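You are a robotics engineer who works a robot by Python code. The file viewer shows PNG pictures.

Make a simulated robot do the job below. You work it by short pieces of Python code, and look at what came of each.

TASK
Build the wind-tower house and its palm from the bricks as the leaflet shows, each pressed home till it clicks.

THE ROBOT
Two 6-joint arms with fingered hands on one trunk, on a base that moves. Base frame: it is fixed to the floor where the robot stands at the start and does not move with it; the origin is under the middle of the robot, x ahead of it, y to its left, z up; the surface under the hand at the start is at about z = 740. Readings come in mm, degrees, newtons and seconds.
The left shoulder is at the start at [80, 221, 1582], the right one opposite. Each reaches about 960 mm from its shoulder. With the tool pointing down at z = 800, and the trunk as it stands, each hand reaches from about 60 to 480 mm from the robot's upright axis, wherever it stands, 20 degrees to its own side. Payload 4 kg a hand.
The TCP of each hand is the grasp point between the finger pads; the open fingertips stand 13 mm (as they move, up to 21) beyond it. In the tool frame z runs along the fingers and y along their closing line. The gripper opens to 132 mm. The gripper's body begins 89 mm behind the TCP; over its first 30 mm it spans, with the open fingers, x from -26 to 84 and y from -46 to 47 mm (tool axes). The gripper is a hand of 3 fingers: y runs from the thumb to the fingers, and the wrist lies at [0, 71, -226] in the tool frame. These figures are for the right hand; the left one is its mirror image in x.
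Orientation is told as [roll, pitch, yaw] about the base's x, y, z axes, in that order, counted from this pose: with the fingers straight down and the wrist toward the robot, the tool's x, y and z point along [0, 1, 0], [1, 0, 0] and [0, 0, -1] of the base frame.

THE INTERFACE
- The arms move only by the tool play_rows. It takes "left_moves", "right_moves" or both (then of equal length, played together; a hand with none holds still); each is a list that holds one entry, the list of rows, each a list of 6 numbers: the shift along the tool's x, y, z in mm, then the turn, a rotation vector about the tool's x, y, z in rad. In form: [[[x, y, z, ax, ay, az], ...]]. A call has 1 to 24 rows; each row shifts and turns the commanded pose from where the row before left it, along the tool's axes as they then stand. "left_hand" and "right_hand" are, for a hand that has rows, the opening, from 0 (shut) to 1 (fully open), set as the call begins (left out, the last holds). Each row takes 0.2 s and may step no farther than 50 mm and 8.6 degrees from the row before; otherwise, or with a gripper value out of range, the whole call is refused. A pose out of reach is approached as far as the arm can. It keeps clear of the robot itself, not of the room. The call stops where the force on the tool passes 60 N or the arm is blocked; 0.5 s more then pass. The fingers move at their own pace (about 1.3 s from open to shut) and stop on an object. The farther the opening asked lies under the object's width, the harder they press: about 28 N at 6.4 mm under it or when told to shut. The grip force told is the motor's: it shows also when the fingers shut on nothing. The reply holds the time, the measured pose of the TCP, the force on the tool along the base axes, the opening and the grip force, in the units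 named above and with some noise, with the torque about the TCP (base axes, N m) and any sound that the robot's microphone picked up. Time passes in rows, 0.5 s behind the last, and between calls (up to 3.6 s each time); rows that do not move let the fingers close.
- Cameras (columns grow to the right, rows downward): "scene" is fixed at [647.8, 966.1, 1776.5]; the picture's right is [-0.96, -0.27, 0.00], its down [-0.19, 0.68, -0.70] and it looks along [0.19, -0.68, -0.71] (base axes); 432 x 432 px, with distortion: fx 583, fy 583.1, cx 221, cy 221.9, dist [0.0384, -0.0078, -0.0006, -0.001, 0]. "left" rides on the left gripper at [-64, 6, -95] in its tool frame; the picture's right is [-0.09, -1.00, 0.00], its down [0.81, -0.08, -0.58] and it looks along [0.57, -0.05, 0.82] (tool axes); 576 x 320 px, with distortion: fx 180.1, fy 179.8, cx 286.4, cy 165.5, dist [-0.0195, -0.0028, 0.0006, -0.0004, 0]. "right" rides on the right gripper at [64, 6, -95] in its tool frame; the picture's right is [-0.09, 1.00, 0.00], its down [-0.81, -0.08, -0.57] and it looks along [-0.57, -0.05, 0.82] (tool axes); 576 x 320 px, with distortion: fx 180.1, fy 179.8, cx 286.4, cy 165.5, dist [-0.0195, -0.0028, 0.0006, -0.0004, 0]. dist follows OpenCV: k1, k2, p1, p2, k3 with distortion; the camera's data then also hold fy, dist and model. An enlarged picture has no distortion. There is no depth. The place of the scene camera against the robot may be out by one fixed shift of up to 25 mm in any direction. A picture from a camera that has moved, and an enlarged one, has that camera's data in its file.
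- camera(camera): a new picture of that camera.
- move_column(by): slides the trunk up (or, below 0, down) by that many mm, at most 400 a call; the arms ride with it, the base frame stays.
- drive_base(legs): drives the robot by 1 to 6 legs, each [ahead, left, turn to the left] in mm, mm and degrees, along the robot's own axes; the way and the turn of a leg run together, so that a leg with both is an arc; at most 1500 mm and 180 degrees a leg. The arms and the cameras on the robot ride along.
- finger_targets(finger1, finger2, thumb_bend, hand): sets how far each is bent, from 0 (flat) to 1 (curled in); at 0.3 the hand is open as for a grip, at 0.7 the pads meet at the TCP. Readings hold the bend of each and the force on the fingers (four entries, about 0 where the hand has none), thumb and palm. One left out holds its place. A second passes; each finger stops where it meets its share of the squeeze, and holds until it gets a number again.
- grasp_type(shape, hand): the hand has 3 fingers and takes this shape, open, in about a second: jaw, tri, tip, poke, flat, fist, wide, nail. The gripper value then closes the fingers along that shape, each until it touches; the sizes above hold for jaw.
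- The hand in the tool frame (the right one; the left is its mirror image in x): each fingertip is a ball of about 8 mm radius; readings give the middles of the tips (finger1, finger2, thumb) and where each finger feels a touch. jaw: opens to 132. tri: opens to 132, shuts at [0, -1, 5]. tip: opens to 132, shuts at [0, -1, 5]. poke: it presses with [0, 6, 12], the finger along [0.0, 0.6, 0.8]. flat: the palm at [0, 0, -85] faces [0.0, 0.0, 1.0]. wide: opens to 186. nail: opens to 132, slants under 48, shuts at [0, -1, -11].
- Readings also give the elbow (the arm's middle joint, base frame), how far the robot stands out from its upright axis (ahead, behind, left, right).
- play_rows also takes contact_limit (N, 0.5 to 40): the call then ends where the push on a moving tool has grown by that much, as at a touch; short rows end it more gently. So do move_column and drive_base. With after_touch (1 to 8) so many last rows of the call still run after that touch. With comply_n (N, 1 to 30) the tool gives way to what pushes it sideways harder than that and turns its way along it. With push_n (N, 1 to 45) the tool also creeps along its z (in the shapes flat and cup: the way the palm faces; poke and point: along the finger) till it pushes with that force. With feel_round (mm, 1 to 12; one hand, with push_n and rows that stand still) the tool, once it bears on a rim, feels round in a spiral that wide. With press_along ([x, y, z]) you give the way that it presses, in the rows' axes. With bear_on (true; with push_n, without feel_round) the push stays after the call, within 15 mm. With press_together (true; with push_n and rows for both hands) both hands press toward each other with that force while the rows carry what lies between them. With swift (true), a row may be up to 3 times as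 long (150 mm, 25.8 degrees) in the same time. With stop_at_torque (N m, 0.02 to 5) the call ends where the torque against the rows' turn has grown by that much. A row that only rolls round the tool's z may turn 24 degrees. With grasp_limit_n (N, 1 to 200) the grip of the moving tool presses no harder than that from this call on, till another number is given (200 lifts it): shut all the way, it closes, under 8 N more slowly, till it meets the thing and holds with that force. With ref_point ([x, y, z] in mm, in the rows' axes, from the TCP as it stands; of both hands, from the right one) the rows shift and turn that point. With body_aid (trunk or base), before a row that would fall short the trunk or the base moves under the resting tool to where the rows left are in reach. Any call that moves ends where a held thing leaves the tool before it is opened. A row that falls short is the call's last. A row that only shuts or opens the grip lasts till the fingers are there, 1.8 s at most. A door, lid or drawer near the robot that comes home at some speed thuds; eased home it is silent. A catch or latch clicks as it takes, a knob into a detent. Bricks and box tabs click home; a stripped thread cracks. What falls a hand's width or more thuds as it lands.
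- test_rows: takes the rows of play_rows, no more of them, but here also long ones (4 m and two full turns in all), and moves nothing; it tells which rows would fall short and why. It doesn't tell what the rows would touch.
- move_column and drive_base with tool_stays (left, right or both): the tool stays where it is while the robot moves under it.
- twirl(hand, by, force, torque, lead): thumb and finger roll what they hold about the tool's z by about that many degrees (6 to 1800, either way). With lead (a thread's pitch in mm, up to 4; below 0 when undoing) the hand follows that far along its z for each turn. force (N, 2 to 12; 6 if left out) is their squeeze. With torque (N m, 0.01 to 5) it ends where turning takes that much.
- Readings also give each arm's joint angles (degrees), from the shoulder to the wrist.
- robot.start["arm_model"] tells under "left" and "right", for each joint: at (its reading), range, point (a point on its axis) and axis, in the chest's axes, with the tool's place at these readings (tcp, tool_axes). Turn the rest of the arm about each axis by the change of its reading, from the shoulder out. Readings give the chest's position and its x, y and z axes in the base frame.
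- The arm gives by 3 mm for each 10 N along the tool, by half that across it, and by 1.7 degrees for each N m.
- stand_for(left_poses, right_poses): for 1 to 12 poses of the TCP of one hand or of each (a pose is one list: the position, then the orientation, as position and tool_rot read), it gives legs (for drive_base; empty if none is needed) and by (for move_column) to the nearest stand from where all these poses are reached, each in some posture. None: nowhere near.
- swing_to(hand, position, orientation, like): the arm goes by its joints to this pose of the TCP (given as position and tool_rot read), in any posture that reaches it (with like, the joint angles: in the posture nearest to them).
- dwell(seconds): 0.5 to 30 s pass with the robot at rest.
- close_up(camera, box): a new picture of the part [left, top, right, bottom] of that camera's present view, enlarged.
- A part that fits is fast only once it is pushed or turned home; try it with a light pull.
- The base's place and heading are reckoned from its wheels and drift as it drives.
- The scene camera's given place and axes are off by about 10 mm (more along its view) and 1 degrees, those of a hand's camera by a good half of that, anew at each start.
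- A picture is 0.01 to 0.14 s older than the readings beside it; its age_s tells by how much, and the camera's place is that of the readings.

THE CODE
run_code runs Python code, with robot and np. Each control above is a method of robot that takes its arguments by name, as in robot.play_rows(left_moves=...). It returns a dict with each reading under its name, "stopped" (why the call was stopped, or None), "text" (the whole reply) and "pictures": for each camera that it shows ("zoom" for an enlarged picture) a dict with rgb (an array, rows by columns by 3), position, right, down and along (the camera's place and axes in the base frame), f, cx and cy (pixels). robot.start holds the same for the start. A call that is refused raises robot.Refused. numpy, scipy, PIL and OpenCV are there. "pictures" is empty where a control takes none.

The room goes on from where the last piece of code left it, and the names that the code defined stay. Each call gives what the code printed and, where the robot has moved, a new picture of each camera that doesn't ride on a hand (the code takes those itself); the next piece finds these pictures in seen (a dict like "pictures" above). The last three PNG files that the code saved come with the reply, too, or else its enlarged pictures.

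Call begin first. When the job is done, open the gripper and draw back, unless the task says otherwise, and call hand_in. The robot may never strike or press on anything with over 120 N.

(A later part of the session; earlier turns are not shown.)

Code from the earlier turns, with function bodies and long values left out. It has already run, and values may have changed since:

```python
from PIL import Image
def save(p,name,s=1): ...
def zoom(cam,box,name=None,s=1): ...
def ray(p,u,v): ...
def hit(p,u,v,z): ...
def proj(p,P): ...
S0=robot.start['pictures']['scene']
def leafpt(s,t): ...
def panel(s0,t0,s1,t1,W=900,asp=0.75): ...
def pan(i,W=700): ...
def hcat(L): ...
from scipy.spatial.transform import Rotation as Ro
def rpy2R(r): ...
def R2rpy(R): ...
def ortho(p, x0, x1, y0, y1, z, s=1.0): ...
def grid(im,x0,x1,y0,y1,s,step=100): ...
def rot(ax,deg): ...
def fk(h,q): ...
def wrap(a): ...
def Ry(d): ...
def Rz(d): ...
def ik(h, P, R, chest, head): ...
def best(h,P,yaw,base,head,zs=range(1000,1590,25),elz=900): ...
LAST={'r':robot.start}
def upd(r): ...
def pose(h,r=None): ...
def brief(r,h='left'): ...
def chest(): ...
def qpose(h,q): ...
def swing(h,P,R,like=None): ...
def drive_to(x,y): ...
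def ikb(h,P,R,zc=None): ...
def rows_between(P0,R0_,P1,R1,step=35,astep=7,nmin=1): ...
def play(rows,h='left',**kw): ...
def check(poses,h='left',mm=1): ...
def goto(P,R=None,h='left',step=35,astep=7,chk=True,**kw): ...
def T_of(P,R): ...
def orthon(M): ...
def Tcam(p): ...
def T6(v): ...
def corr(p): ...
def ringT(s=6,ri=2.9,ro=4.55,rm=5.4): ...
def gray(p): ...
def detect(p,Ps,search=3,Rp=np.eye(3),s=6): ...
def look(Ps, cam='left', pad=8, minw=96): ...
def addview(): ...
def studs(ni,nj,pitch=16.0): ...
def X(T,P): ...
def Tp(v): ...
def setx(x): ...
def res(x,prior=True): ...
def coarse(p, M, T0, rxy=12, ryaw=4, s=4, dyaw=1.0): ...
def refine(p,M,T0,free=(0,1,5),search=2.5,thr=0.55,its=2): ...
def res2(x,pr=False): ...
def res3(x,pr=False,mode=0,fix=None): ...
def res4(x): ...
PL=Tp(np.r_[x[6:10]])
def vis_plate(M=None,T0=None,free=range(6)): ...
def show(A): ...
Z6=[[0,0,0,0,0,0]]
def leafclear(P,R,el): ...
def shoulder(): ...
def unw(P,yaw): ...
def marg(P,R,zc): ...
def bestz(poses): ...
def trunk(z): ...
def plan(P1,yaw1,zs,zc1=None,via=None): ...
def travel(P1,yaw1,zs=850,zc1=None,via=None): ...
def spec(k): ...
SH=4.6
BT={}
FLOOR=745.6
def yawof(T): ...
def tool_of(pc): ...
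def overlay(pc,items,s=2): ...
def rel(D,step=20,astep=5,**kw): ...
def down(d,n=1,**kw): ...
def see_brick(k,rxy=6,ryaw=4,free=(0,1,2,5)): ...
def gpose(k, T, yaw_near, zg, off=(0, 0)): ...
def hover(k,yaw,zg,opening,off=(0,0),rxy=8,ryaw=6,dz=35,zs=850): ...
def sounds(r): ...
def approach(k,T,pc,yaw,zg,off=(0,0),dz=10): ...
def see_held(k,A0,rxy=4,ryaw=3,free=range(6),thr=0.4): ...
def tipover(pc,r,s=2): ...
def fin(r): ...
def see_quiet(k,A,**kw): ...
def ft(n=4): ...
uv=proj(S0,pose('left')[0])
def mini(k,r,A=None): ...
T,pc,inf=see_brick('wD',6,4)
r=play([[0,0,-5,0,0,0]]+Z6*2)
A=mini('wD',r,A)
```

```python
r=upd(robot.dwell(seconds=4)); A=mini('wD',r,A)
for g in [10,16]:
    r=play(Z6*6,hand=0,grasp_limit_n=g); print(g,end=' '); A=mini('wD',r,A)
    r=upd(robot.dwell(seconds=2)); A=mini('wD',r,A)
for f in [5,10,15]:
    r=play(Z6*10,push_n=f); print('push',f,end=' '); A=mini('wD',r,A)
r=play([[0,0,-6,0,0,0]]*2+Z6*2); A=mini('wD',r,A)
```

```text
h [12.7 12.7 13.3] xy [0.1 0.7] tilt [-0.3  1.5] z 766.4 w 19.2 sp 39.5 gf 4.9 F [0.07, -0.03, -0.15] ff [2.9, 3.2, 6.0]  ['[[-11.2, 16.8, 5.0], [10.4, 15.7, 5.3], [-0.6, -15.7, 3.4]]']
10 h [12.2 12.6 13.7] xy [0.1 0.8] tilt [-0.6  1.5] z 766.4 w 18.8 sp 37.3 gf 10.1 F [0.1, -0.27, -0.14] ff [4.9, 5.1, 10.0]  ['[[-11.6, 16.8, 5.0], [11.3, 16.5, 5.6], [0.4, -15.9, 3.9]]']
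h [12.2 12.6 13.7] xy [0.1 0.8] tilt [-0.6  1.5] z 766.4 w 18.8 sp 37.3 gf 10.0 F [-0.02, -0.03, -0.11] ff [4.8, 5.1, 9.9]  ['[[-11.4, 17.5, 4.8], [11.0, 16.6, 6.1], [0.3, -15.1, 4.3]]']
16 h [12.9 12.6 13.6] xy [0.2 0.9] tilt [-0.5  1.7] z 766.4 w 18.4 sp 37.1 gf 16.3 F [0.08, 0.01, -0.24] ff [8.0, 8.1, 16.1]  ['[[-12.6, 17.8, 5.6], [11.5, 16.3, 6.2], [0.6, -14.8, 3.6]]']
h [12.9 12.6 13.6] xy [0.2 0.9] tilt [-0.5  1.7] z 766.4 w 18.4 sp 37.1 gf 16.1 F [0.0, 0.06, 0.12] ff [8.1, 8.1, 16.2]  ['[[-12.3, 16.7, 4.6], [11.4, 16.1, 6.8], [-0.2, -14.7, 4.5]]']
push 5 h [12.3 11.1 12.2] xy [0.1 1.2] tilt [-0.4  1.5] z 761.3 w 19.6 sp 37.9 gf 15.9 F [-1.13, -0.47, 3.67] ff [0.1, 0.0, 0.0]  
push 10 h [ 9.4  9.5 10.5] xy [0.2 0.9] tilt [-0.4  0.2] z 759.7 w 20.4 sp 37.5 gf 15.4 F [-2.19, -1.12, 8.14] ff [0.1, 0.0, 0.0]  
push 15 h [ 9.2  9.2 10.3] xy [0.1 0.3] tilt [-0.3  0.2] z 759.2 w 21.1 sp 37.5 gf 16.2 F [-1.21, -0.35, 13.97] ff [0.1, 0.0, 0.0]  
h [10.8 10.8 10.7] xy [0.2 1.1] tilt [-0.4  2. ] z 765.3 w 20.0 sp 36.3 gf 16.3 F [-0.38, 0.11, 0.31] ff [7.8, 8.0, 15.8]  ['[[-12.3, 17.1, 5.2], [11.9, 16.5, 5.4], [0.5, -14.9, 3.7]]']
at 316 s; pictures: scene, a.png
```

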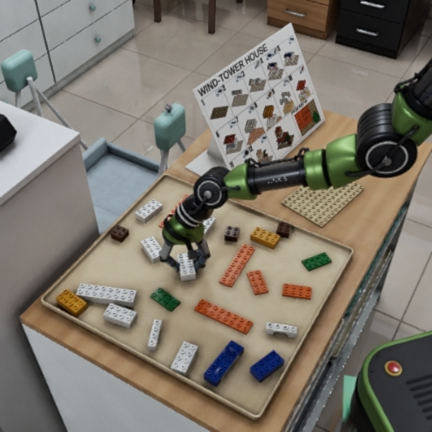

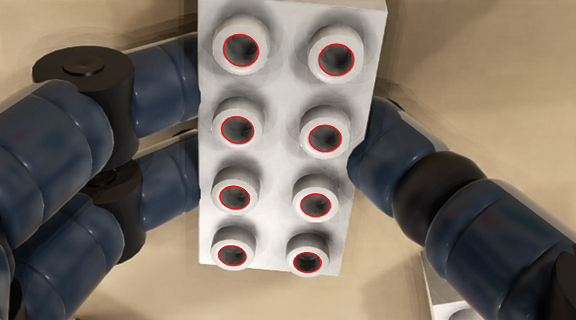

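```python
r=play(Z6*3,hand=0,grasp_limit_n=5)
r=play(Z6*8,push_n=2); A=mini('wD',r,A)
r=play(Z6*4,hand=44/132); r=down(-38,4)
T,pc,inf=see_brick('wD',6,4); BT['wD']=T
def grab(k,A,g2=9,lift=16):
    r=play(Z6*8,push_n=3); A=mini(k,r,A)
    r=play(Z6*8,push_n=3,hand=0,grasp_limit_n=5); A=mini(k,r,A)
    r=play([[0,0,-8,0,0,0]]*int(lift/8)+Z6*2); A=mini(k,r,A)
    if r['stopped'] or r['left_finger forces'][4]<1.5: print('NOT HELD?'); return A,False
    r=play(Z6*4,hand=0,grasp_limit_n=g2); A=mini(k,r,A)
    return A,True
T,pc,inf=hover('w8',-83,16,44/132,off=(3,0),zs=810); BT['w8']=T
A=approach('w8',T,pc,-83,16,off=(3,0))
A,ok=grab('w8',A)
```

```text
h [10.9  9.1  9.9] xy [0.2 0.7] tilt [-0.3  1.9] z 761.0 w 19.6 sp 39.5 gf 4.6 F [0.01, 0.28, -0.21] ff [1.8, 1.7, 3.6]  ['[[-12.5, 16.6, 5.7], [11.7, 15.7, 5.1], [0.3, -15.4, 4.8]]']
trunk 1150.0 margin 17
brick [-0.1 -0.9 -1.7] 5.5 n 16 rms 0.09 sc 0.66
to go [-0.   0.3  9.5] [ 0.1  0.1 -0. ] n 16 rms 0.1
brick in tool [-3.5  0.3 -7.6] F [0.0, 0.3, -0.9]
h [8.4 8.2 9.8] xy [-3.1  0.8] tilt [-0.1  0.1] z 758.7 w 44.6 sp 61.1 gf 0.0 F [-0.22, -0.43, 2.53] ff [0.0, 0.0, 0.1]  
h [15.3 12.2 15.7] xy [-2.6 -1.7] tilt [-6.5 -1. ] z 766.6 w 21.9 sp 40.7 gf 4.6 F [-0.79, -1.25, 6.75] ff [1.4, 1.3, 2.8]  ['[[-11.7, 14.7, 5.6], [12.3, 14.2, 5.1], [0.1, -17.2, 3.9]]']
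h [30.6 30.6 30.6] xy [-1.2 -7.2] tilt [-0.1  0.2] z 780.8 w 9.7 sp 25.8 gf 0.1 F [-0.39, -0.87, 1.01] ff [0.1, 0.1, 0.0]  
NOT HELD?
at 342 s; pictures: scene, a.png
```

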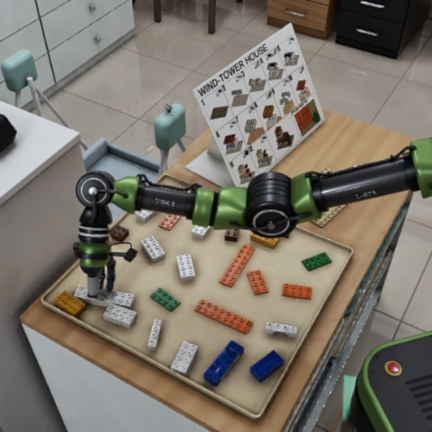

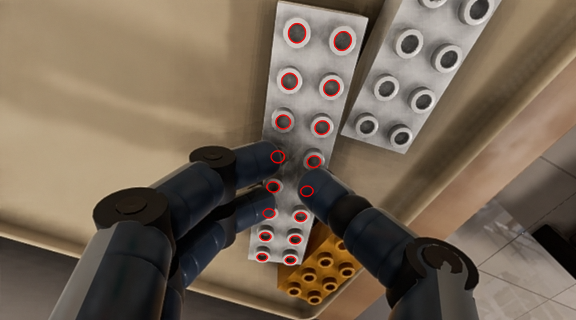

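```python
r=play([[0,0,-4,0,0,0]]*3+Z6*2,hand=44/132)
T,pc,inf=see_brick('w8',14,8); BT['w8']=T; print(T[:3,3],yawof(T),inf['n'])
r=down(-10,1); T,pc,inf=see_brick('w8',4,3); BT['w8']=T
save(robot.camera(camera='left')['pictures']['left'],'b.png',1.5)
```

```text
[1108.79807422  275.04897678  769.02113531] 2.4085728854927786 16
at 344 s; pictures: scene, b.png
```

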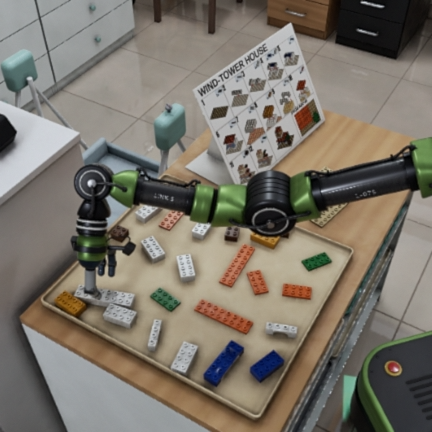

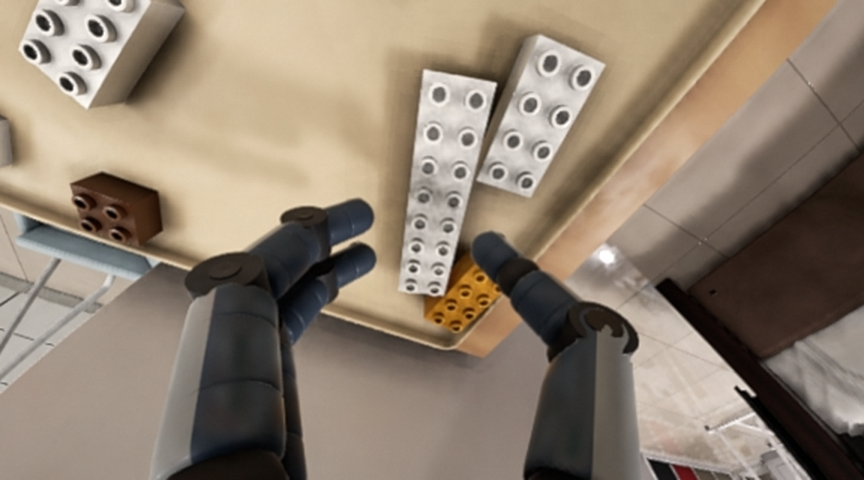

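```python
A=approach('w8',T,pc,-87,16,off=(2,0))
r=play(Z6*10,push_n=10); A=mini('w8',r,A)
r=play(Z6*5,push_n=10,hand=0,grasp_limit_n=14); A=mini('w8',r,A)
r=play([[0,0,-8,0,0,0]]*2+Z6*2); A=mini('w8',r,A)
r=upd(robot.dwell(seconds=2)); A=mini('w8',r,A)
```

```text
to go [ 1.  -0.5 10.9] [ 0.  -0.2  0.2] n 16 rms 0.12
brick in tool [-2.   0.7 -7.3] F [-0.7, -0.1, -0.7]
h [8.7 8.3 9.7] xy [-2.3  0.2] tilt [-0.1 -0.1] z 757.7 w 45.4 sp 60.2 gf 0.0 F [-1.04, -0.62, 8.3] ff [0.1, 0.0, 0.0]  
h [ 9.6 10.5 11.4] xy [-1.8 -1. ] tilt [ 0.1 -0.2] z 761.5 w 20.6 sp 41.9 gf 0.1 F [-1.41, -0.85, 10.85] ff [0.3, 0.2, 0.3]  ['[-, -, [0.1, -17.0, 4.8]]']
h [18.1 17.3 16.9] xy [-1.8 -1. ] tilt [-0.3  3.3] z 769.0 w 23.2 sp 37.6 gf 14.3 F [-0.29, -0.16, 0.31] ff [6.9, 5.7, 12.2]  ['[[-10.3, 13.5, 5.1], [11.9, 14.8, 5.0], [0.0, -16.8, 3.0]]']
h [16.9 17.5 18.8] xy [-3.6  0.5] tilt [-0.3  3.3] z 771.7 w 0.0 sp 8.3 gf 12.0 F [-1.48, -1.79, 5.33] ff [0.1, 0.1, 6.6]  ['[-, -, [4.7, -9.7, 6.5]]']
at 353 s; pictures: scene, a.png
```

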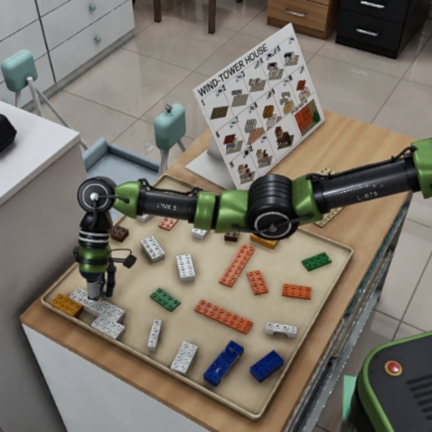

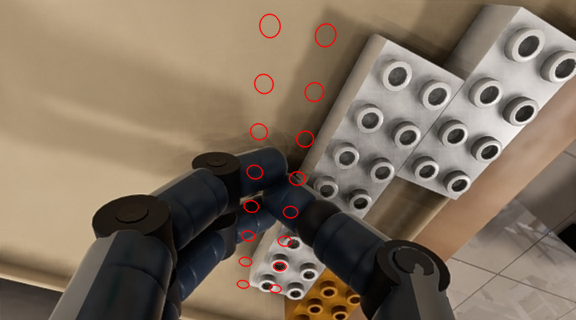

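```python
r=play([[0,0,-6,0,0,0]]*3+Z6*2); fin(r)
r=play([[0,0,-15,0,0,0]]*3+Z6*4,hand=1.0,grasp_limit_n=5); fin(r)
r=goto([1120,300,835]); 
pc=corr(robot.camera(camera='left')['pictures']['left']); save(pc,'a.png',2)
pc=corr(zoom('left',[160,10,440,170]))
Image.fromarray(grid(ortho(pc,1000,1260,200,420,769,3),1000,1260,200,420,3,50)).save('b.png')
```

```text
w 0.0 gf 13.9 z 788.3 F [-0.1, -0.17, 0.78] tips [[-11.7, -1.7, 3.3], [12.3, 1.4, 4.4], [-0.4, -0.6, 0.5]] ff [0.1, 0.0, 0.1, 0.0, 0.1, 0.0]  
w 131.8 gf 0.1 z 831.8 F [0.35, -0.44, 0.11] tips [[-11.6, 74.0, 6.6], [12.1, 73.0, 5.8], [0.3, -74.9, 3.9]] ff [0.1, 0.1, 0.0, 0.0, 0.1, 0.1]
at 357 s; pictures: scene, a.png, b.png
```

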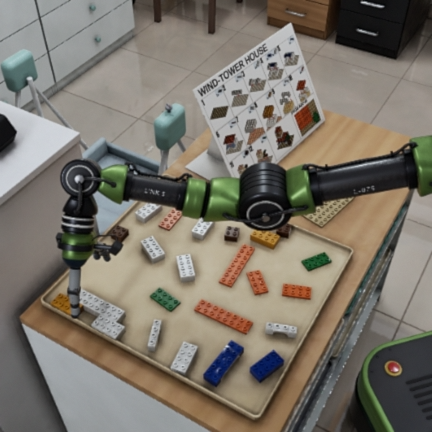

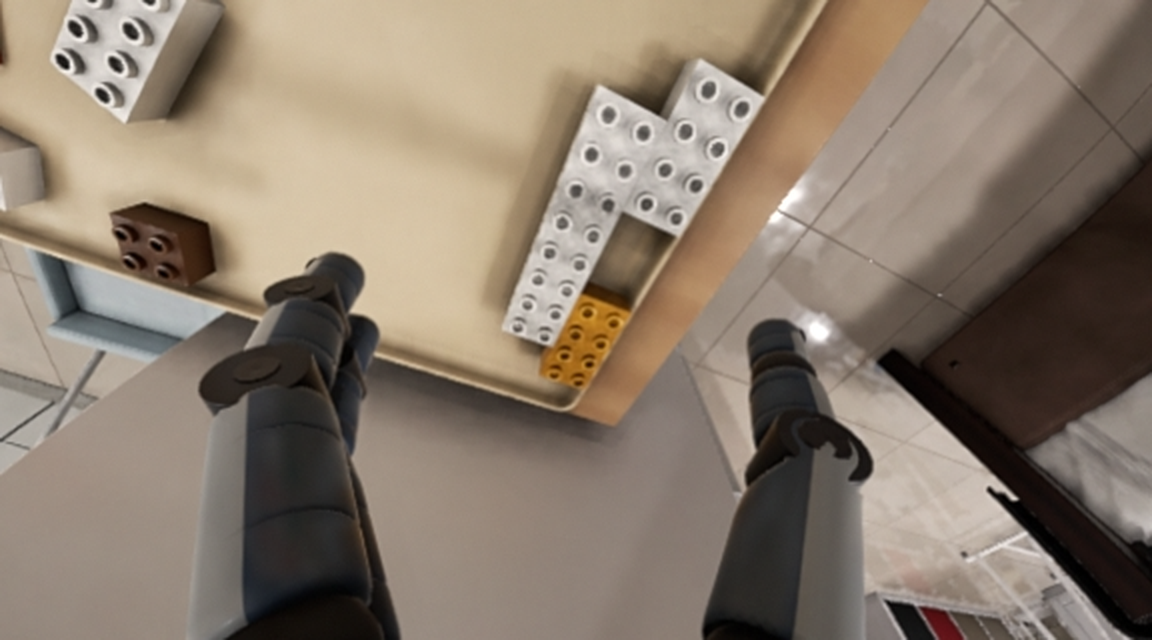

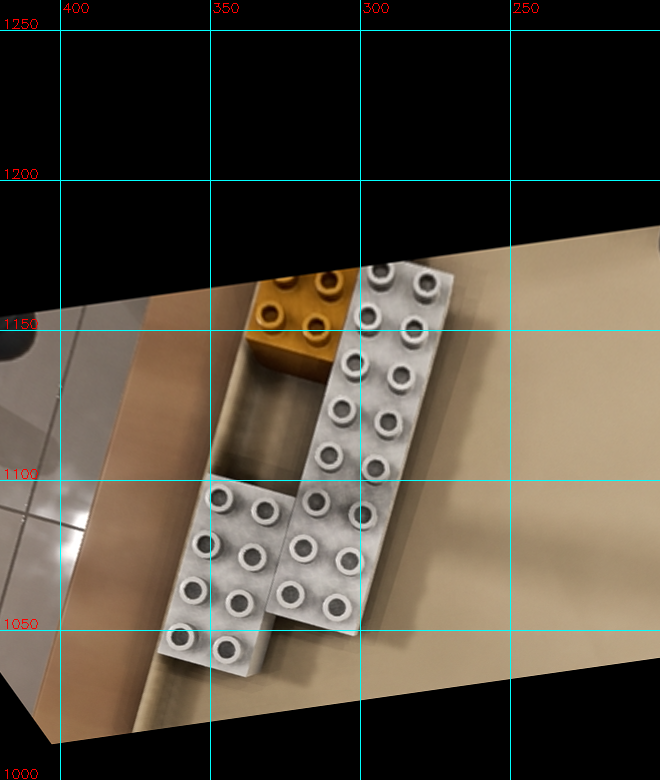

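```python
BT['w8']=Tp([1109,300,FLOOR+23.8,-14]); T,pc,inf=see_brick('w8',6,4); print(T[:3,3],yawof(T),inf['n']); BT['w8']=T
BT['wB']=Tp([1069,346,FLOOR+23.8,-14]); BT['ochreA']=Tp([1174,315,FLOOR+23.8,-14])
for k in ['wB','ochreA']:
    T,pc,inf=see_brick(k,6,4); print(k,T[:3,3],yawof(T),inf['n']); BT[k]=T
T,pc,inf=hover('w8',-104,17,42/132,off=(3,0),zs=810); BT['w8']=T
A=approach('w8',T,pc,-104,17,off=(3,0))
r=play(Z6*4,hand=36/132); A=mini('w8',r,A)
r=play([[0,6,0,0,0,0]]*12); A=mini('w8',r,A)
```

```text
[1113.73138576  300.48354059  769.73497451] -15.536374112087417 16
wB [1068.90706951  345.84703704  769.51809107] -15.486625328011543 8
ochreA [1176.01187442  316.03978779  769.98489096] -15.505428412523152 8
trunk 1165.0 margin 24
brick [3.2 1.5 0.9] -15.7 n 16 rms 0.05 sc 0.69
to go [ 0.6 -0.5 10.1] [0.2 0.  0.1] n 16 rms 0.1
brick in tool [-3.6  0.2 -5.8] F [0.4, -0.2, -0.1]
h [12.5 12.3 13.9] xy [-3.6  0.1] tilt [0.2 0. ] z 763.1 w 37.2 sp 53.7 gf 0.0 F [-0.12, 0.01, -0.14] ff [0.0, 0.0, 0.1]  
h [13.  13.4 14.9] xy [-6.9 -2.3] tilt [1.6 0.3] z 760.9 w 37.4 sp 54.5 gf 0.1 F [-0.8, -0.2, 0.9] ff [0.0, 0.1, 0.0]
at 368 s; pictures: scene, a.png
```

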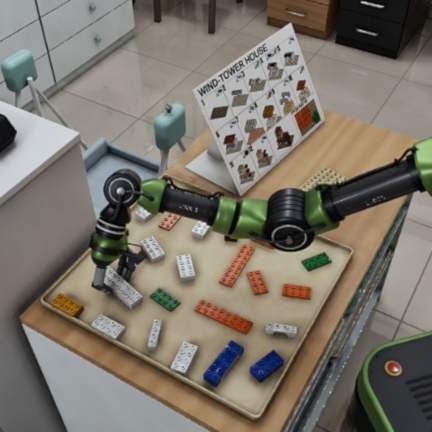

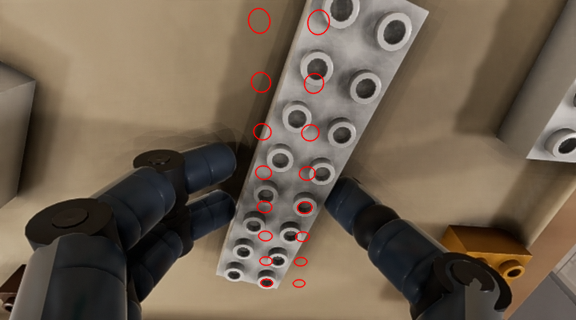

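```python
r=play(Z6*3,hand=48/132); r=down(-36,4)
Tt=T_of(*pose('left')); BT['w8']=Tp([Tt[0,3],Tt[1,3],FLOOR+23.8,-31])
T,pc,inf=see_brick('w8',14,14); print(T[:3,3],yawof(T),inf['n'],inf['sc']); BT['w8']=T; assert inf['n']>=14
r=upd(robot.grasp_type(shape='nail',hand='left'))
T,pc,inf=hover('w8',-121,1,42/132,zs=790,dz=40); BT['w8']=T
A=approach('w8',T,pc,-121,1)
r=play(Z6*8,push_n=3); A=mini('w8',r,A)
r=play(Z6*8,push_n=3,hand=0,grasp_limit_n=5); A=mini('w8',r,A)
r=upd(robot.dwell(seconds=0.6)); A=mini('w8',r,A)
```

```text
[1090.08158652  238.27865529  769.48976393] -30.73041030761292 16 0.7142897
trunk 1285.0 margin 25
brick [-0.1 -1.   0.6] -30.7 n 16 rms 0.08 sc 0.72
to go [-0.3 -0.4 10.5] [-0.4 -0.1  0.2] n 16 rms 0.08
brick in tool [ -0.    1.1 -22.6] F [0.0, -0.7, 0.3]
h [ 8.   8.8 10.5] xy [-0.5  1.1] tilt [ 0.2 -0.2] z 742.9 w 42.9 sp 60.1 gf 0.0 F [0.08, 0.25, 1.55] ff [0.1, 0.0, 0.0]  
h [11.  10.3 12. ] xy [ 0.2 -2.1] tilt [0.  0.3] z 745.2 w 24.0 sp 41.5 gf 5.0 F [-0.37, -0.03, 4.2] ff [1.6, 0.3, 2.4]  ['[[-6.7, 14.3, -5.2], -, [0.1, -17.5, -11.8]]']
h [11.2 10.6 11.1] xy [ 0.1 -1.8] tilt [0.1 1.9] z 745.3 w 23.8 sp 41.5 gf 5.2 F [0.23, 0.26, 1.91] ff [0.0, 0.1, 0.1]
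at 385 s; pictures: scene, a.png
```

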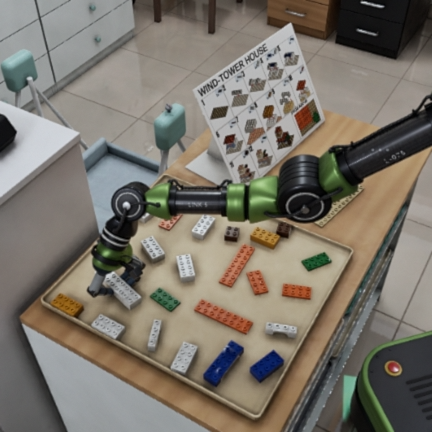

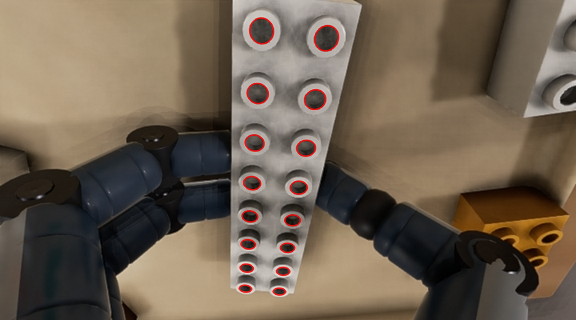

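```python
r=play([[0,0,-8,0,0,0]]*2+Z6*2); A=mini('w8',r,A)
r=upd(robot.dwell(seconds=2)); A=mini('w8',r,A)
r=upd(robot.dwell(seconds=4)); A=mini('w8',r,A)
```

```text
h [10.8 11.  11.5] xy [-2.1 -1.1] tilt [-0.1  2. ] z 762.9 w 16.7 sp 31.9 gf 4.6 F [0.21, -0.16, 1.35] ff [0.1, 0.0, 0.0]  
h [10.4 11.1 11.5] xy [-5.4 -3.9] tilt [-0.2  2. ] z 762.0 w 16.7 sp 30.8 gf 5.5 F [0.94, -0.05, 4.15] ff [0.0, 0.0, 0.1]  
h [10.4 11.  11.5] xy [-5.4 -3.8] tilt [-0.4  2. ] z 762.0 w 16.7 sp 30.8 gf 4.9 F [1.11, 0.45, 4.84] ff [0.0, 0.0, 0.0]
at 393 s; pictures: scene, a.png
```

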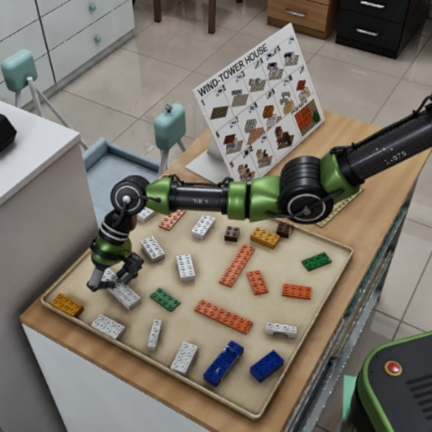

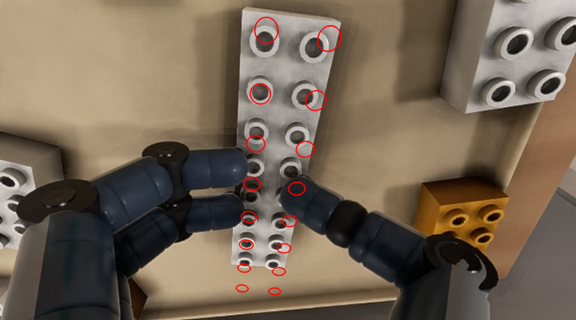

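```python
r=play([[0,0,-6,0,0,0]]*2+Z6*2,hand=44/132); r=down(-26,3)
r=upd(robot.grasp_type(shape='jaw',hand='left')); r=play(Z6*6,hand=44/132)
T,pc,inf=see_brick('w8',12,8); BT['w8']=T; print(T[:3,3],yawof(T),inf['n']); assert inf['n']>=14
def mini(k,r,A=None,zs=(0,)):
    best=None
    ni,nj,h=spec(k); M=studs(ni,nj); Tt=T_of(*pose('left')); pc=corr(look(X(Tt@A,M),pad=22)); Tt=tool_of(pc)
    for dz in [0,3,-3,6,9,12,16,20]:
        A1=A.copy(); A1[2,3]+=dz; T,sc=coarse(pc,M,Tt@A1,5,4,dyaw=2)
        if best is None or sc>best[0]: best=(sc,T)
        if sc>0.6: break
    T,inf=refine(pc,M,best[1],(0,1,2,5),2,0.4,2); T,inf=refine(pc,M,T,range(6),2,0.4,2); A=np.linalg.inv(Tt)@T
    Image.fromarray(overlay(pc,[(T,M,(255,0,0))],1)).save('a.png')
    tp=np.array(r['left_fingertips']); hb=X(np.linalg.inv(A),tp)[:,2]+h+SH
    print('h',hb.round(1),'xy',A[:2,3].round(1),'tilt',np.degrees(A[:2,2]).round(1),'up %.1f'%(T[2,3]-h-SH-FLOOR),'n%d/%.2f'%(inf['n'],inf['rms']),'w',r['left_grip_width'],'sp %.1f'%(tp[:2,1].mean()-tp[2,1]),'gf',r['left_gripper_force'],'F',r.get('left_mean force',r['left_wrist_force']),'ff',[r['left_finger forces'][i] for i in (0,1,4)],r['stopped'] or '',[s for s in sounds(r) if 'joints allow' not in s] or ''); return A
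A=approach('w8',T,pc,-121,16)
r=play(Z6*10,push_n=12); A=mini('w8',r,A)
r=play(Z6*10,push_n=12,hand=0,grasp_limit_n=16); A=mini('w8',r,A)
r=play(Z6*5,push_n=12); A=mini('w8',r,A)
```

```text
[1091.15951558  240.73556392  769.164123  ] -31.223468777693782 16
to go [ 0.5  0.2 10.7] [ 0.2 -0.1  0.3] n 16 rms 0.08
brick in tool [-0.2 -0.4 -7.8] F [0.8, 0.4, 0.5]
h [8.2 8.4 9.7] xy [-0.5 -0. ] tilt [ 0.  -0.2] up -0.4 n16/0.09 w 45.1 sp 61.4 gf 0.2 F [-1.58, -0.21, 10.4] ff [0.8, 0.7, 0.5]  
h [8.  7.8 9.4] xy [ 2. -5.] tilt [ 0.2 -0.5] up -2.3 n16/0.09 w 24.3 sp 44.0 gf 8.9 F [-1.35, -0.29, 12.31] ff [0.0, 0.0, 0.1]  
h [9.6 8.7 9.8] xy [ 2.3 -3. ] tilt [0.1 1.9] up 0.9 n16/0.10 w 24.4 sp 37.7 gf 15.9 F [-1.2, -1.87, 11.26] ff [4.1, 5.9, 10.1]
at 408 s; pictures: scene, a.png
```

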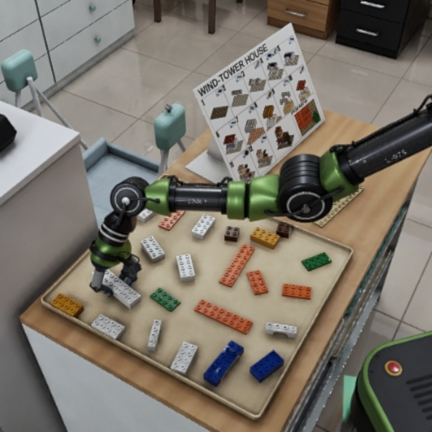

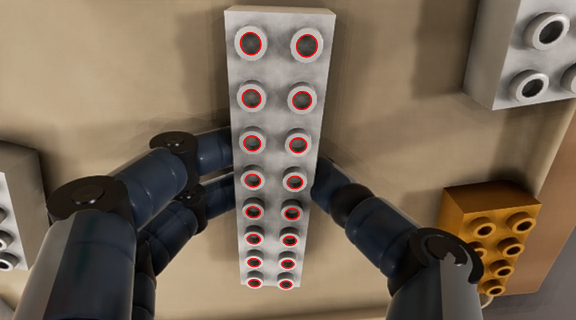

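```python
r=play([[0,0,-25,0,0,0]]+Z6*2); A=mini('w8',r,A)
r=upd(robot.dwell(seconds=1)); A=mini('w8',r,A)
```

```text
h [10.7  9.9  9.3] xy [ 2.5 -1.9] tilt [0.4 3.7] up 18.0 n16/0.09 w 22.6 sp 37.4 gf 15.7 F [-0.38, -0.22, 0.38] ff [5.8, 8.0, 13.8]  
h [10.7  9.9  9.3] xy [ 2.5 -1.9] tilt [0.4 3.8] up 17.9 n16/0.11 w 22.6 sp 37.4 gf 16.4 F [0.32, -0.12, -0.12] ff [5.7, 7.8, 13.7]
at 409 s; pictures: scene, a.png
```

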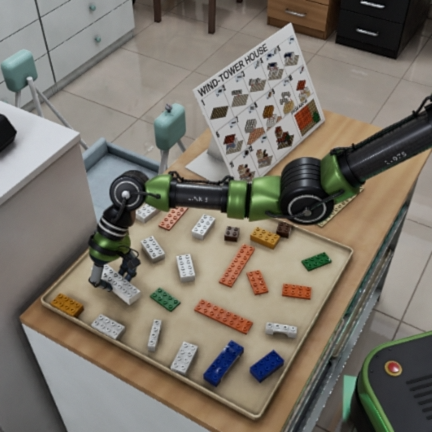

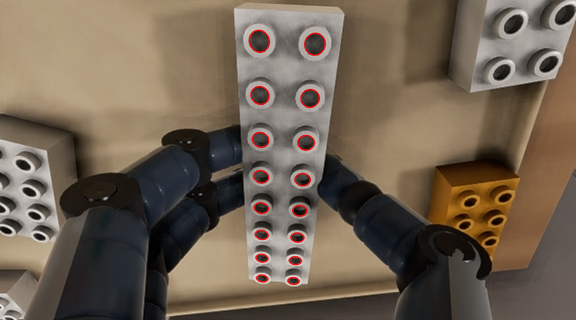

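```python
HELD={'k':'w8','A':A}
# model: list of (name,i0,i1,j0,j1,z0,h) in plate cells / mm over the plate's top
MODEL=[('base',0,12,0,8,-6.4,6.4)]
def cellT(b):
    _,i0,i1,j0,j1,z0,h=b
    return T_of([((i0+i1)/2-6)*16,((j0+j1)/2-4)*16,z0+h],Rz(0 if i1-i0>=j1-j0 else 90))
def model_studs(model=None):
    model=model or MODEL; S=[]
    for nm,i0,i1,j0,j1,z0,h in model:
        for i in range(i0,i1):
            for j in range(j0,j1):
                if not any(b[1]<=i<b[2] and b[3]<=j<b[4] and abs(b[5]-z0-h)<0.1 for b in model): S.append([(i+.5-6)*16,(j+.5-4)*16,z0+h])
    return np.array(S)
def blocked(o,Q,lo,hi):
    d=Q-o; d=np.where(np.abs(d)<1e-9,1e-9,d); t1=(lo-o)/d; t2=(hi-o)/d
    tn=np.minimum(t1,t2).max(-1); tf=np.maximum(t1,t2).min(-1); return (tn<tf)&(tn<0.995)&(tf>0)
def visible(pc,Tpl,S,held=None,model=None):
    o=X(np.linalg.inv(Tpl),pc['position']); ring=np.array([[0,0,0],[5,0,0],[-5,0,0],[0,5,0],[0,-5,0.]]); Q=S[:,None]+ring[None]+[0,0,0.1]; ok=np.ones(len(S),bool)
    for nm,i0,i1,j0,j1,z0,h in (model or MODEL):
        ok&=~blocked(o,Q,np.array([(i0-6)*16,(j0-4)*16,z0-SH]),np.array([(i1-6)*16,(j1-4)*16,z0+h-SH+2])).any(1)
    Tt=np.linalg.inv(Tpl)@tool_of(pc)
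    if held is not None:
        k,A=held; ni,nj,h=spec(k); Bi=np.linalg.inv(Tt@A)
        ok&=~blocked(X(Bi,o),X(Bi,Q),np.array([-ni*8,-nj*8,-h-SH]),np.array([ni*8,nj*8,0])).any(1)
    for t in LAST['r']['left_fingertips']:
        t=np.array(t,float); sg=np.sign(t[1]) if abs(t[1])>3 else 0
        for c,rr in [(t,10),(t+[0,sg*9,-7],11),(t+[0,sg*17,-14],12),(t+[0,sg*25,-28],13),(t+[0,sg*32,-42],14)]:
            c=X(Tt,c); d=S-o; tt=np.clip(((c-o)@d.T)/(d*d).sum(1),0,1); ok&=np.linalg.norm(o+tt[:,None]*d-c,axis=1)>rr+2
    return ok
def see_site(target=None,pad=14,rad=75,search=3):
    global PL
    S=model_studs(); Tt=T_of(*pose('left')); c=X(np.linalg.inv(PL),Tt[:3,3]); k=HELD.get('k')
    near=S[np.linalg.norm(S[:,:2]-c[:2],axis=1)<rad]; pts=X(PL,near)
    if k: M=studs(*spec(k)[:2]); pts=np.vstack([pts,X(Tt@HELD['A'],M)])
    pc=corr(look(pts,pad=pad)); Tt=tool_of(pc); items=[]; out={}
    if k:
        T,sc=coarse(pc,M,Tt@HELD['A'],3,2); T,ih=refine(pc,M,T,range(6) if len(M)>4 else (0,1,2,5),1.5,0.4,2); items.append((T,M[ih['idx']],(255,0,0)))
        if ih['n']>=max(3,len(M)*0.5) and ih['rms']<0.35: HELD['A']=np.linalg.inv(Tt)@T
        else: print('held fit poor',ih['n'],ih['rms'])
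    V=S[visible(pc,PL,S,(k,HELD['A']) if k else None)]
    T,inf=refine(pc,V,PL,(0,1,2,5),search,0.5,1); T,inf=refine(pc,V,T,range(6) if inf['n']>=14 else (0,1,2,5),1.5,0.5,2); items.append((T,V[inf['idx']],(0,0,255)))
    Image.fromarray(overlay(pc,items,2)).save('a.png')
    assert inf['n']>=5 and inf['rms']<0.5,('site fit',inf['n'],len(V),inf['rms'])
    out=dict(Tt=np.linalg.inv(T)@Tt,pc=pc,T=T,n=inf['n'],nv=len(V),rms=inf['rms'])
    PL=T_of(0.5*(PL[:3,3]+T[:3,3]),Rz(0.5*(yawof(PL)+yawof(T))))
    if k and target is not None:
        B=out['Tt']@HELD['A']; Tg=cellT(target); sym=90 if spec(k)[0]==spec(k)[1] else 180
        Tg=Tg@T_of([0,0,0],Rz(sym*np.round(wrap(yawof(B)-yawof(Tg))/sym))); out['Tg']=Tg; out['B']=B
        e=B[:3,3]-Tg[:3,3]; ro=np.degrees(Ro.from_matrix(B[:3,:3]@Tg[:3,:3].T).as_rotvec()); out['e']=e; out['ro']=ro
        print('off i,j,z',e.round(2),'rot',ro.round(2),'site %d/%d %.2f'%(inf['n'],len(V),inf['rms']),'held %d %.2f'%(ih['n'],ih['rms']),'F',LAST['r'].get('left_mean force',LAST['r']['left_wrist_force']),'ff',LAST['r']['left_finger forces'][4],[s for s in sounds(LAST['r']) if 'joints allow' not in s] or '')
    return out
def goal_move(o,dz,off=(0,0),**kw):
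    Tg=o['Tg'].copy(); Tg[:3,3]+=[off[0],off[1],dz]
    D=np.linalg.inv(o['Tt'])@Tg@np.linalg.inv(HELD['A']); return rel(D,**kw)
def carry(target,yaw,dz=28,zs=850,zc=None):
    Tg=PL@cellT(target); k=HELD['k']; best=None
    for a in ([0,90,180,270] if spec(k)[0]==spec(k)[1] else [0,180]):
        Tt=Tg@T_of([0,0,dz],Rz(a))@np.linalg.inv(HELD['A']); yw=R2rpy(Tt[:3,:3])[2]
        if best is None or abs(wrap(yw-yaw))<best[0]: best=(abs(wrap(yw-yaw)),Tt,yw)
    assert best[0]<20; P=best[1][:3,3]; R=rpy2R([0,0,best[2]])
    if zc is None: zc,m=bestz([(P,R),(P-[0,0,dz+10],R),(P+[0,0,15],R)])
    return travel(P,best[2],max(zs,P[2]),zc)
TGT=('w8',0,8,6,8,0,19.2)
r=carry(TGT,152.3,zc=1510); brief(r)
o=see_site(TGT); r=goal_move(o,12,step=8); o=see_site(TGT)
```

```text
pos [743.9, -172.5, 789.9] rot [-0.1, 0.2, 148.6] F [0.0, -0.8, -0.7] w 22.3 gf 15.6 q [17.5, -6.1, 0.0, 82.9, -10.6, -37.6, -164.1]
off i,j,z [ 0.96 -1.42 29.85] rot [ 2.17 -0.22 -0.24] site 26/26 0.05 held 16 0.06 F [0.0, -0.8, -0.7] ff 13.6 
off i,j,z [-1.41  0.85 12.09] rot [0.15 0.13 0.23] site 28/28 0.06 held 16 0.05 F [0.0, 0.6, 0.1] ff 15.0
at 421 s; pictures: scene, a.png
```

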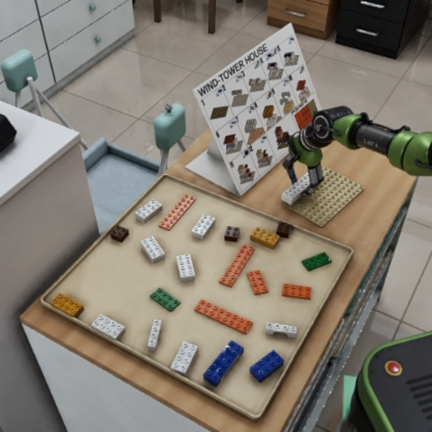

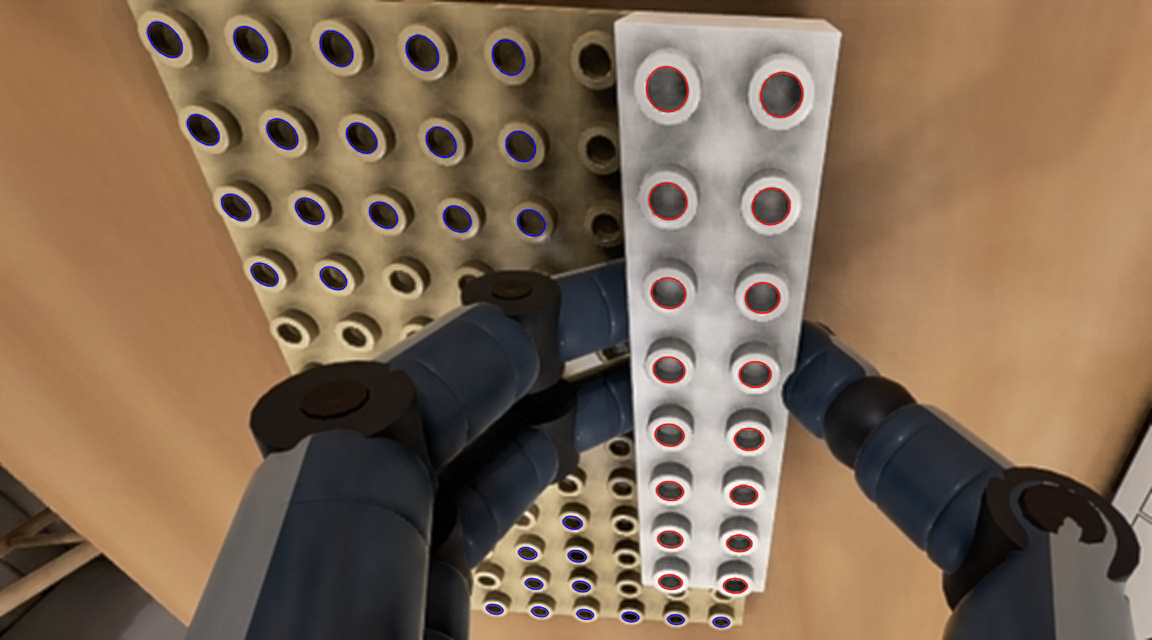

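```python
for it in range(8):
    r=goal_move(o,7,step=4); r=upd(robot.dwell(seconds=0.5)); o=see_site(TGT)
    if np.abs(o['e'][:2]).max()<0.35 and abs(o['ro'][2])<0.3: break
```

```text
off i,j,z [ 0.48 -0.59  6.13] rot [-0.14 -0.13 -0.2 ] site 29/30 0.08 held 16 0.05 F [-0.18, -0.21, -0.42] ff 15.1 
off i,j,z [1.12 0.06 7.59] rot [-0.14 -0.13 -0.22] site 30/30 0.07 held 16 0.06 F [0.52, 0.19, -0.14] ff 15.1 
off i,j,z [-0.49  0.    6.37] rot [0.26 0.28 0.28] site 27/29 0.09 held 16 0.06 F [0.29, 0.07, -0.11] ff 15.2 
off i,j,z [-0.44  0.38  7.72] rot [ 0.14 -0.26 -0.09] site 29/29 0.08 held 16 0.05 F [0.24, -0.19, -0.33] ff 15.1 
off i,j,z [-0.   -0.48  7.05] rot [-0.27  0.19 -0.1 ] site 30/31 0.07 held 16 0.07 F [-0.13, 0.41, -0.49] ff 15.1 
off i,j,z [ 0.37 -0.09  6.88] rot [ 0.09 -0.16 -0.1 ] site 29/29 0.08 held 16 0.06 F [0.35, -0.39, -0.28] ff 15.0 
off i,j,z [ 0.39 -0.19  6.84] rot [ 0.16  0.03 -0.21] site 30/30 0.06 held 16 0.06 F [-0.02, 0.14, -0.75] ff 14.8 
off i,j,z [-0.5   0.53  7.25] rot [0.13 0.08 0.31] site 31/31 0.07 held 16 0.05 F [0.46, -0.42, 0.32] ff 14.9
at 430 s; pictures: scene, a.png
```

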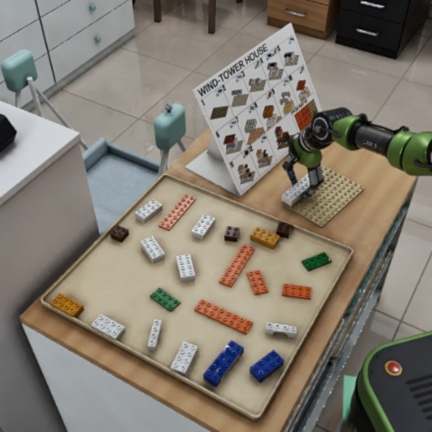

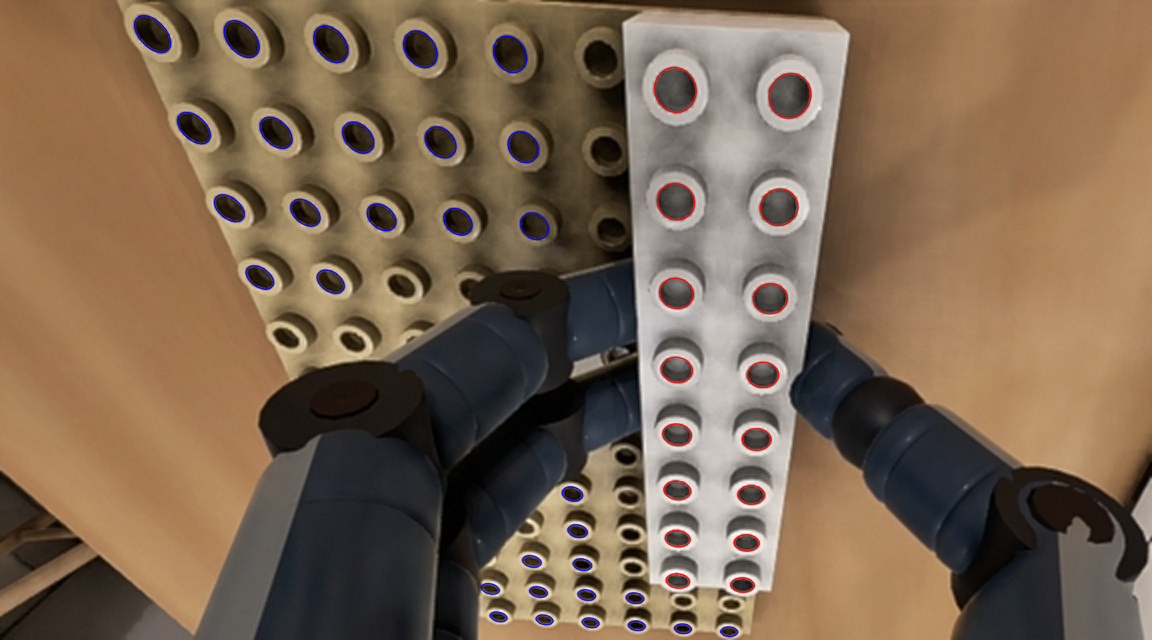

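```python
def goal_move(o,dz,off=(0,0),gain=1.0,**kw):
    Tg=o['Tg'].copy(); Tg[:3,3]+=[off[0],off[1],dz]
    if gain!=1:
        B=o['B']; Tg[:2,3]=B[:2,3]+gain*(Tg[:2,3]-B[:2,3]); Tg[:3,:3]=Ro.from_rotvec(gain*Ro.from_matrix(Tg[:3,:3]@B[:3,:3].T).as_rotvec()).as_matrix()@B[:3,:3]
    D=np.linalg.inv(o['Tt'])@Tg@np.linalg.inv(HELD['A']); return rel(D,**kw)
r=goal_move(o,5.5,gain=0.6,step=4); o=see_site(TGT)
r=play(Z6*6,push_n=3); o=see_site(TGT); print(HELD['A'][:3,3].round(1))
r=play(Z6*6,push_n=6); o=see_site(TGT); print(HELD['A'][:3,3].round(1))
```

```text
off i,j,z [-0.68  0.29  5.56] rot [0.11 0.09 0.3 ] site 29/31 0.08 held 16 0.05 F [0.4, -0.5, -0.1] ff 14.8 
off i,j,z [-0.03  0.    3.91] rot [ 0.29  0.18 -0.09] site 30/34 0.08 held 16 0.05 F [0.01, 0.49, 2.09] ff 15.4 
[  2.6  -2.5 -10.4]
off i,j,z [-0.04 -0.03  3.83] rot [ 0.31  0.18 -0.1 ] site 29/34 0.08 held 16 0.06 F [0.43, 1.6, 5.18] ff 15.5 
[  2.5  -2.3 -10.7]
at 434 s; pictures: scene, a.png
```

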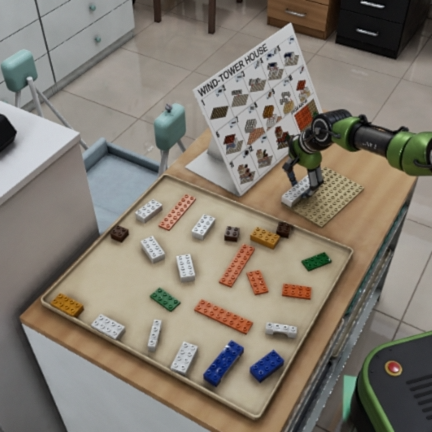

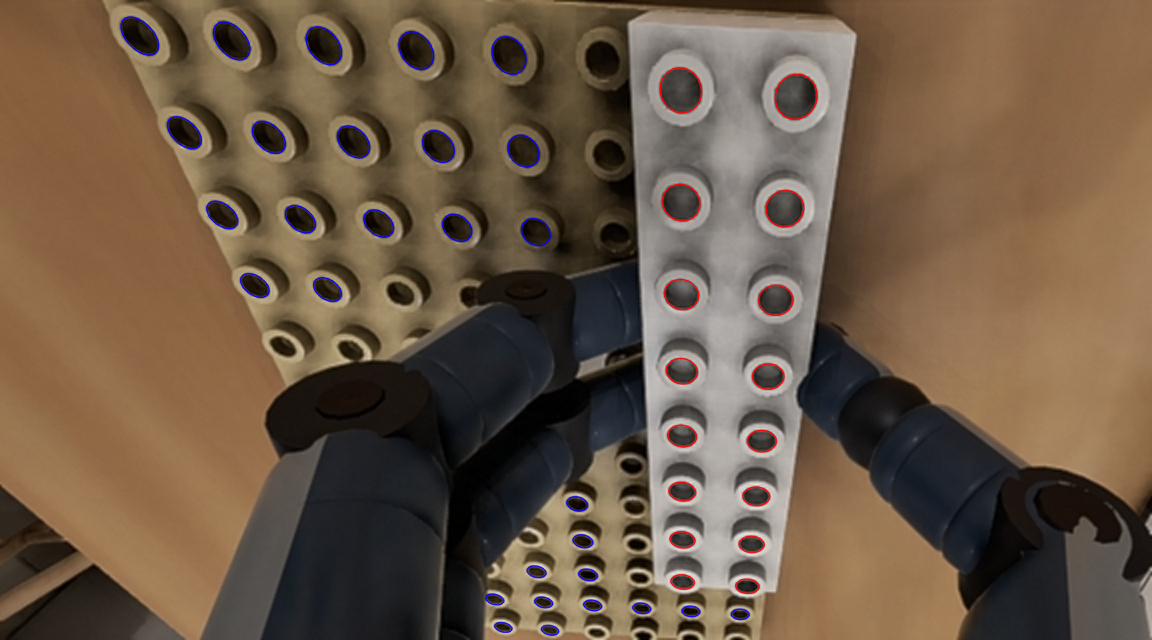

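```python
for f in [10,15,20]:
    r=play(Z6*6,push_n=f); o=see_site(TGT); print(HELD['A'][:3,3].round(1),r['left_finger forces'],r['left_gripper_force'])
    if o['e'][2]<1 or r['left_finger forces'][4]<5: break
```

```text
off i,j,z [-0.03 -0.09  3.74] rot [ 0.51  0.2  -0.09] site 29/34 0.10 held 16 0.06 F [0.45, 2.79, 9.14] ff 15.9 
[  2.4  -2.1 -11.1] [7.4, 9.1, 0.0, 0.0, 15.9, 0.0] 16.3
off i,j,z [-0.03 -0.14  3.68] rot [ 0.62  0.19 -0.09] site 28/31 0.10 held 16 0.06 F [0.42, 3.29, 13.34] ff 16.9 
[  2.4  -1.8 -11.6] [7.8, 10.4, 0.0, 0.0, 16.9, 0.0] 16.5
off i,j,z [-0.01 -0.1   3.6 ] rot [ 0.49  0.18 -0.09] site 28/32 0.09 held 16 0.07 F [-0.32, 2.86, 18.7] ff 17.2 
[  2.4  -1.7 -12. ] [8.1, 13.7, 0.0, 0.1, 17.2, 0.0] 15.9
at 438 s; pictures: scene, a.png
```

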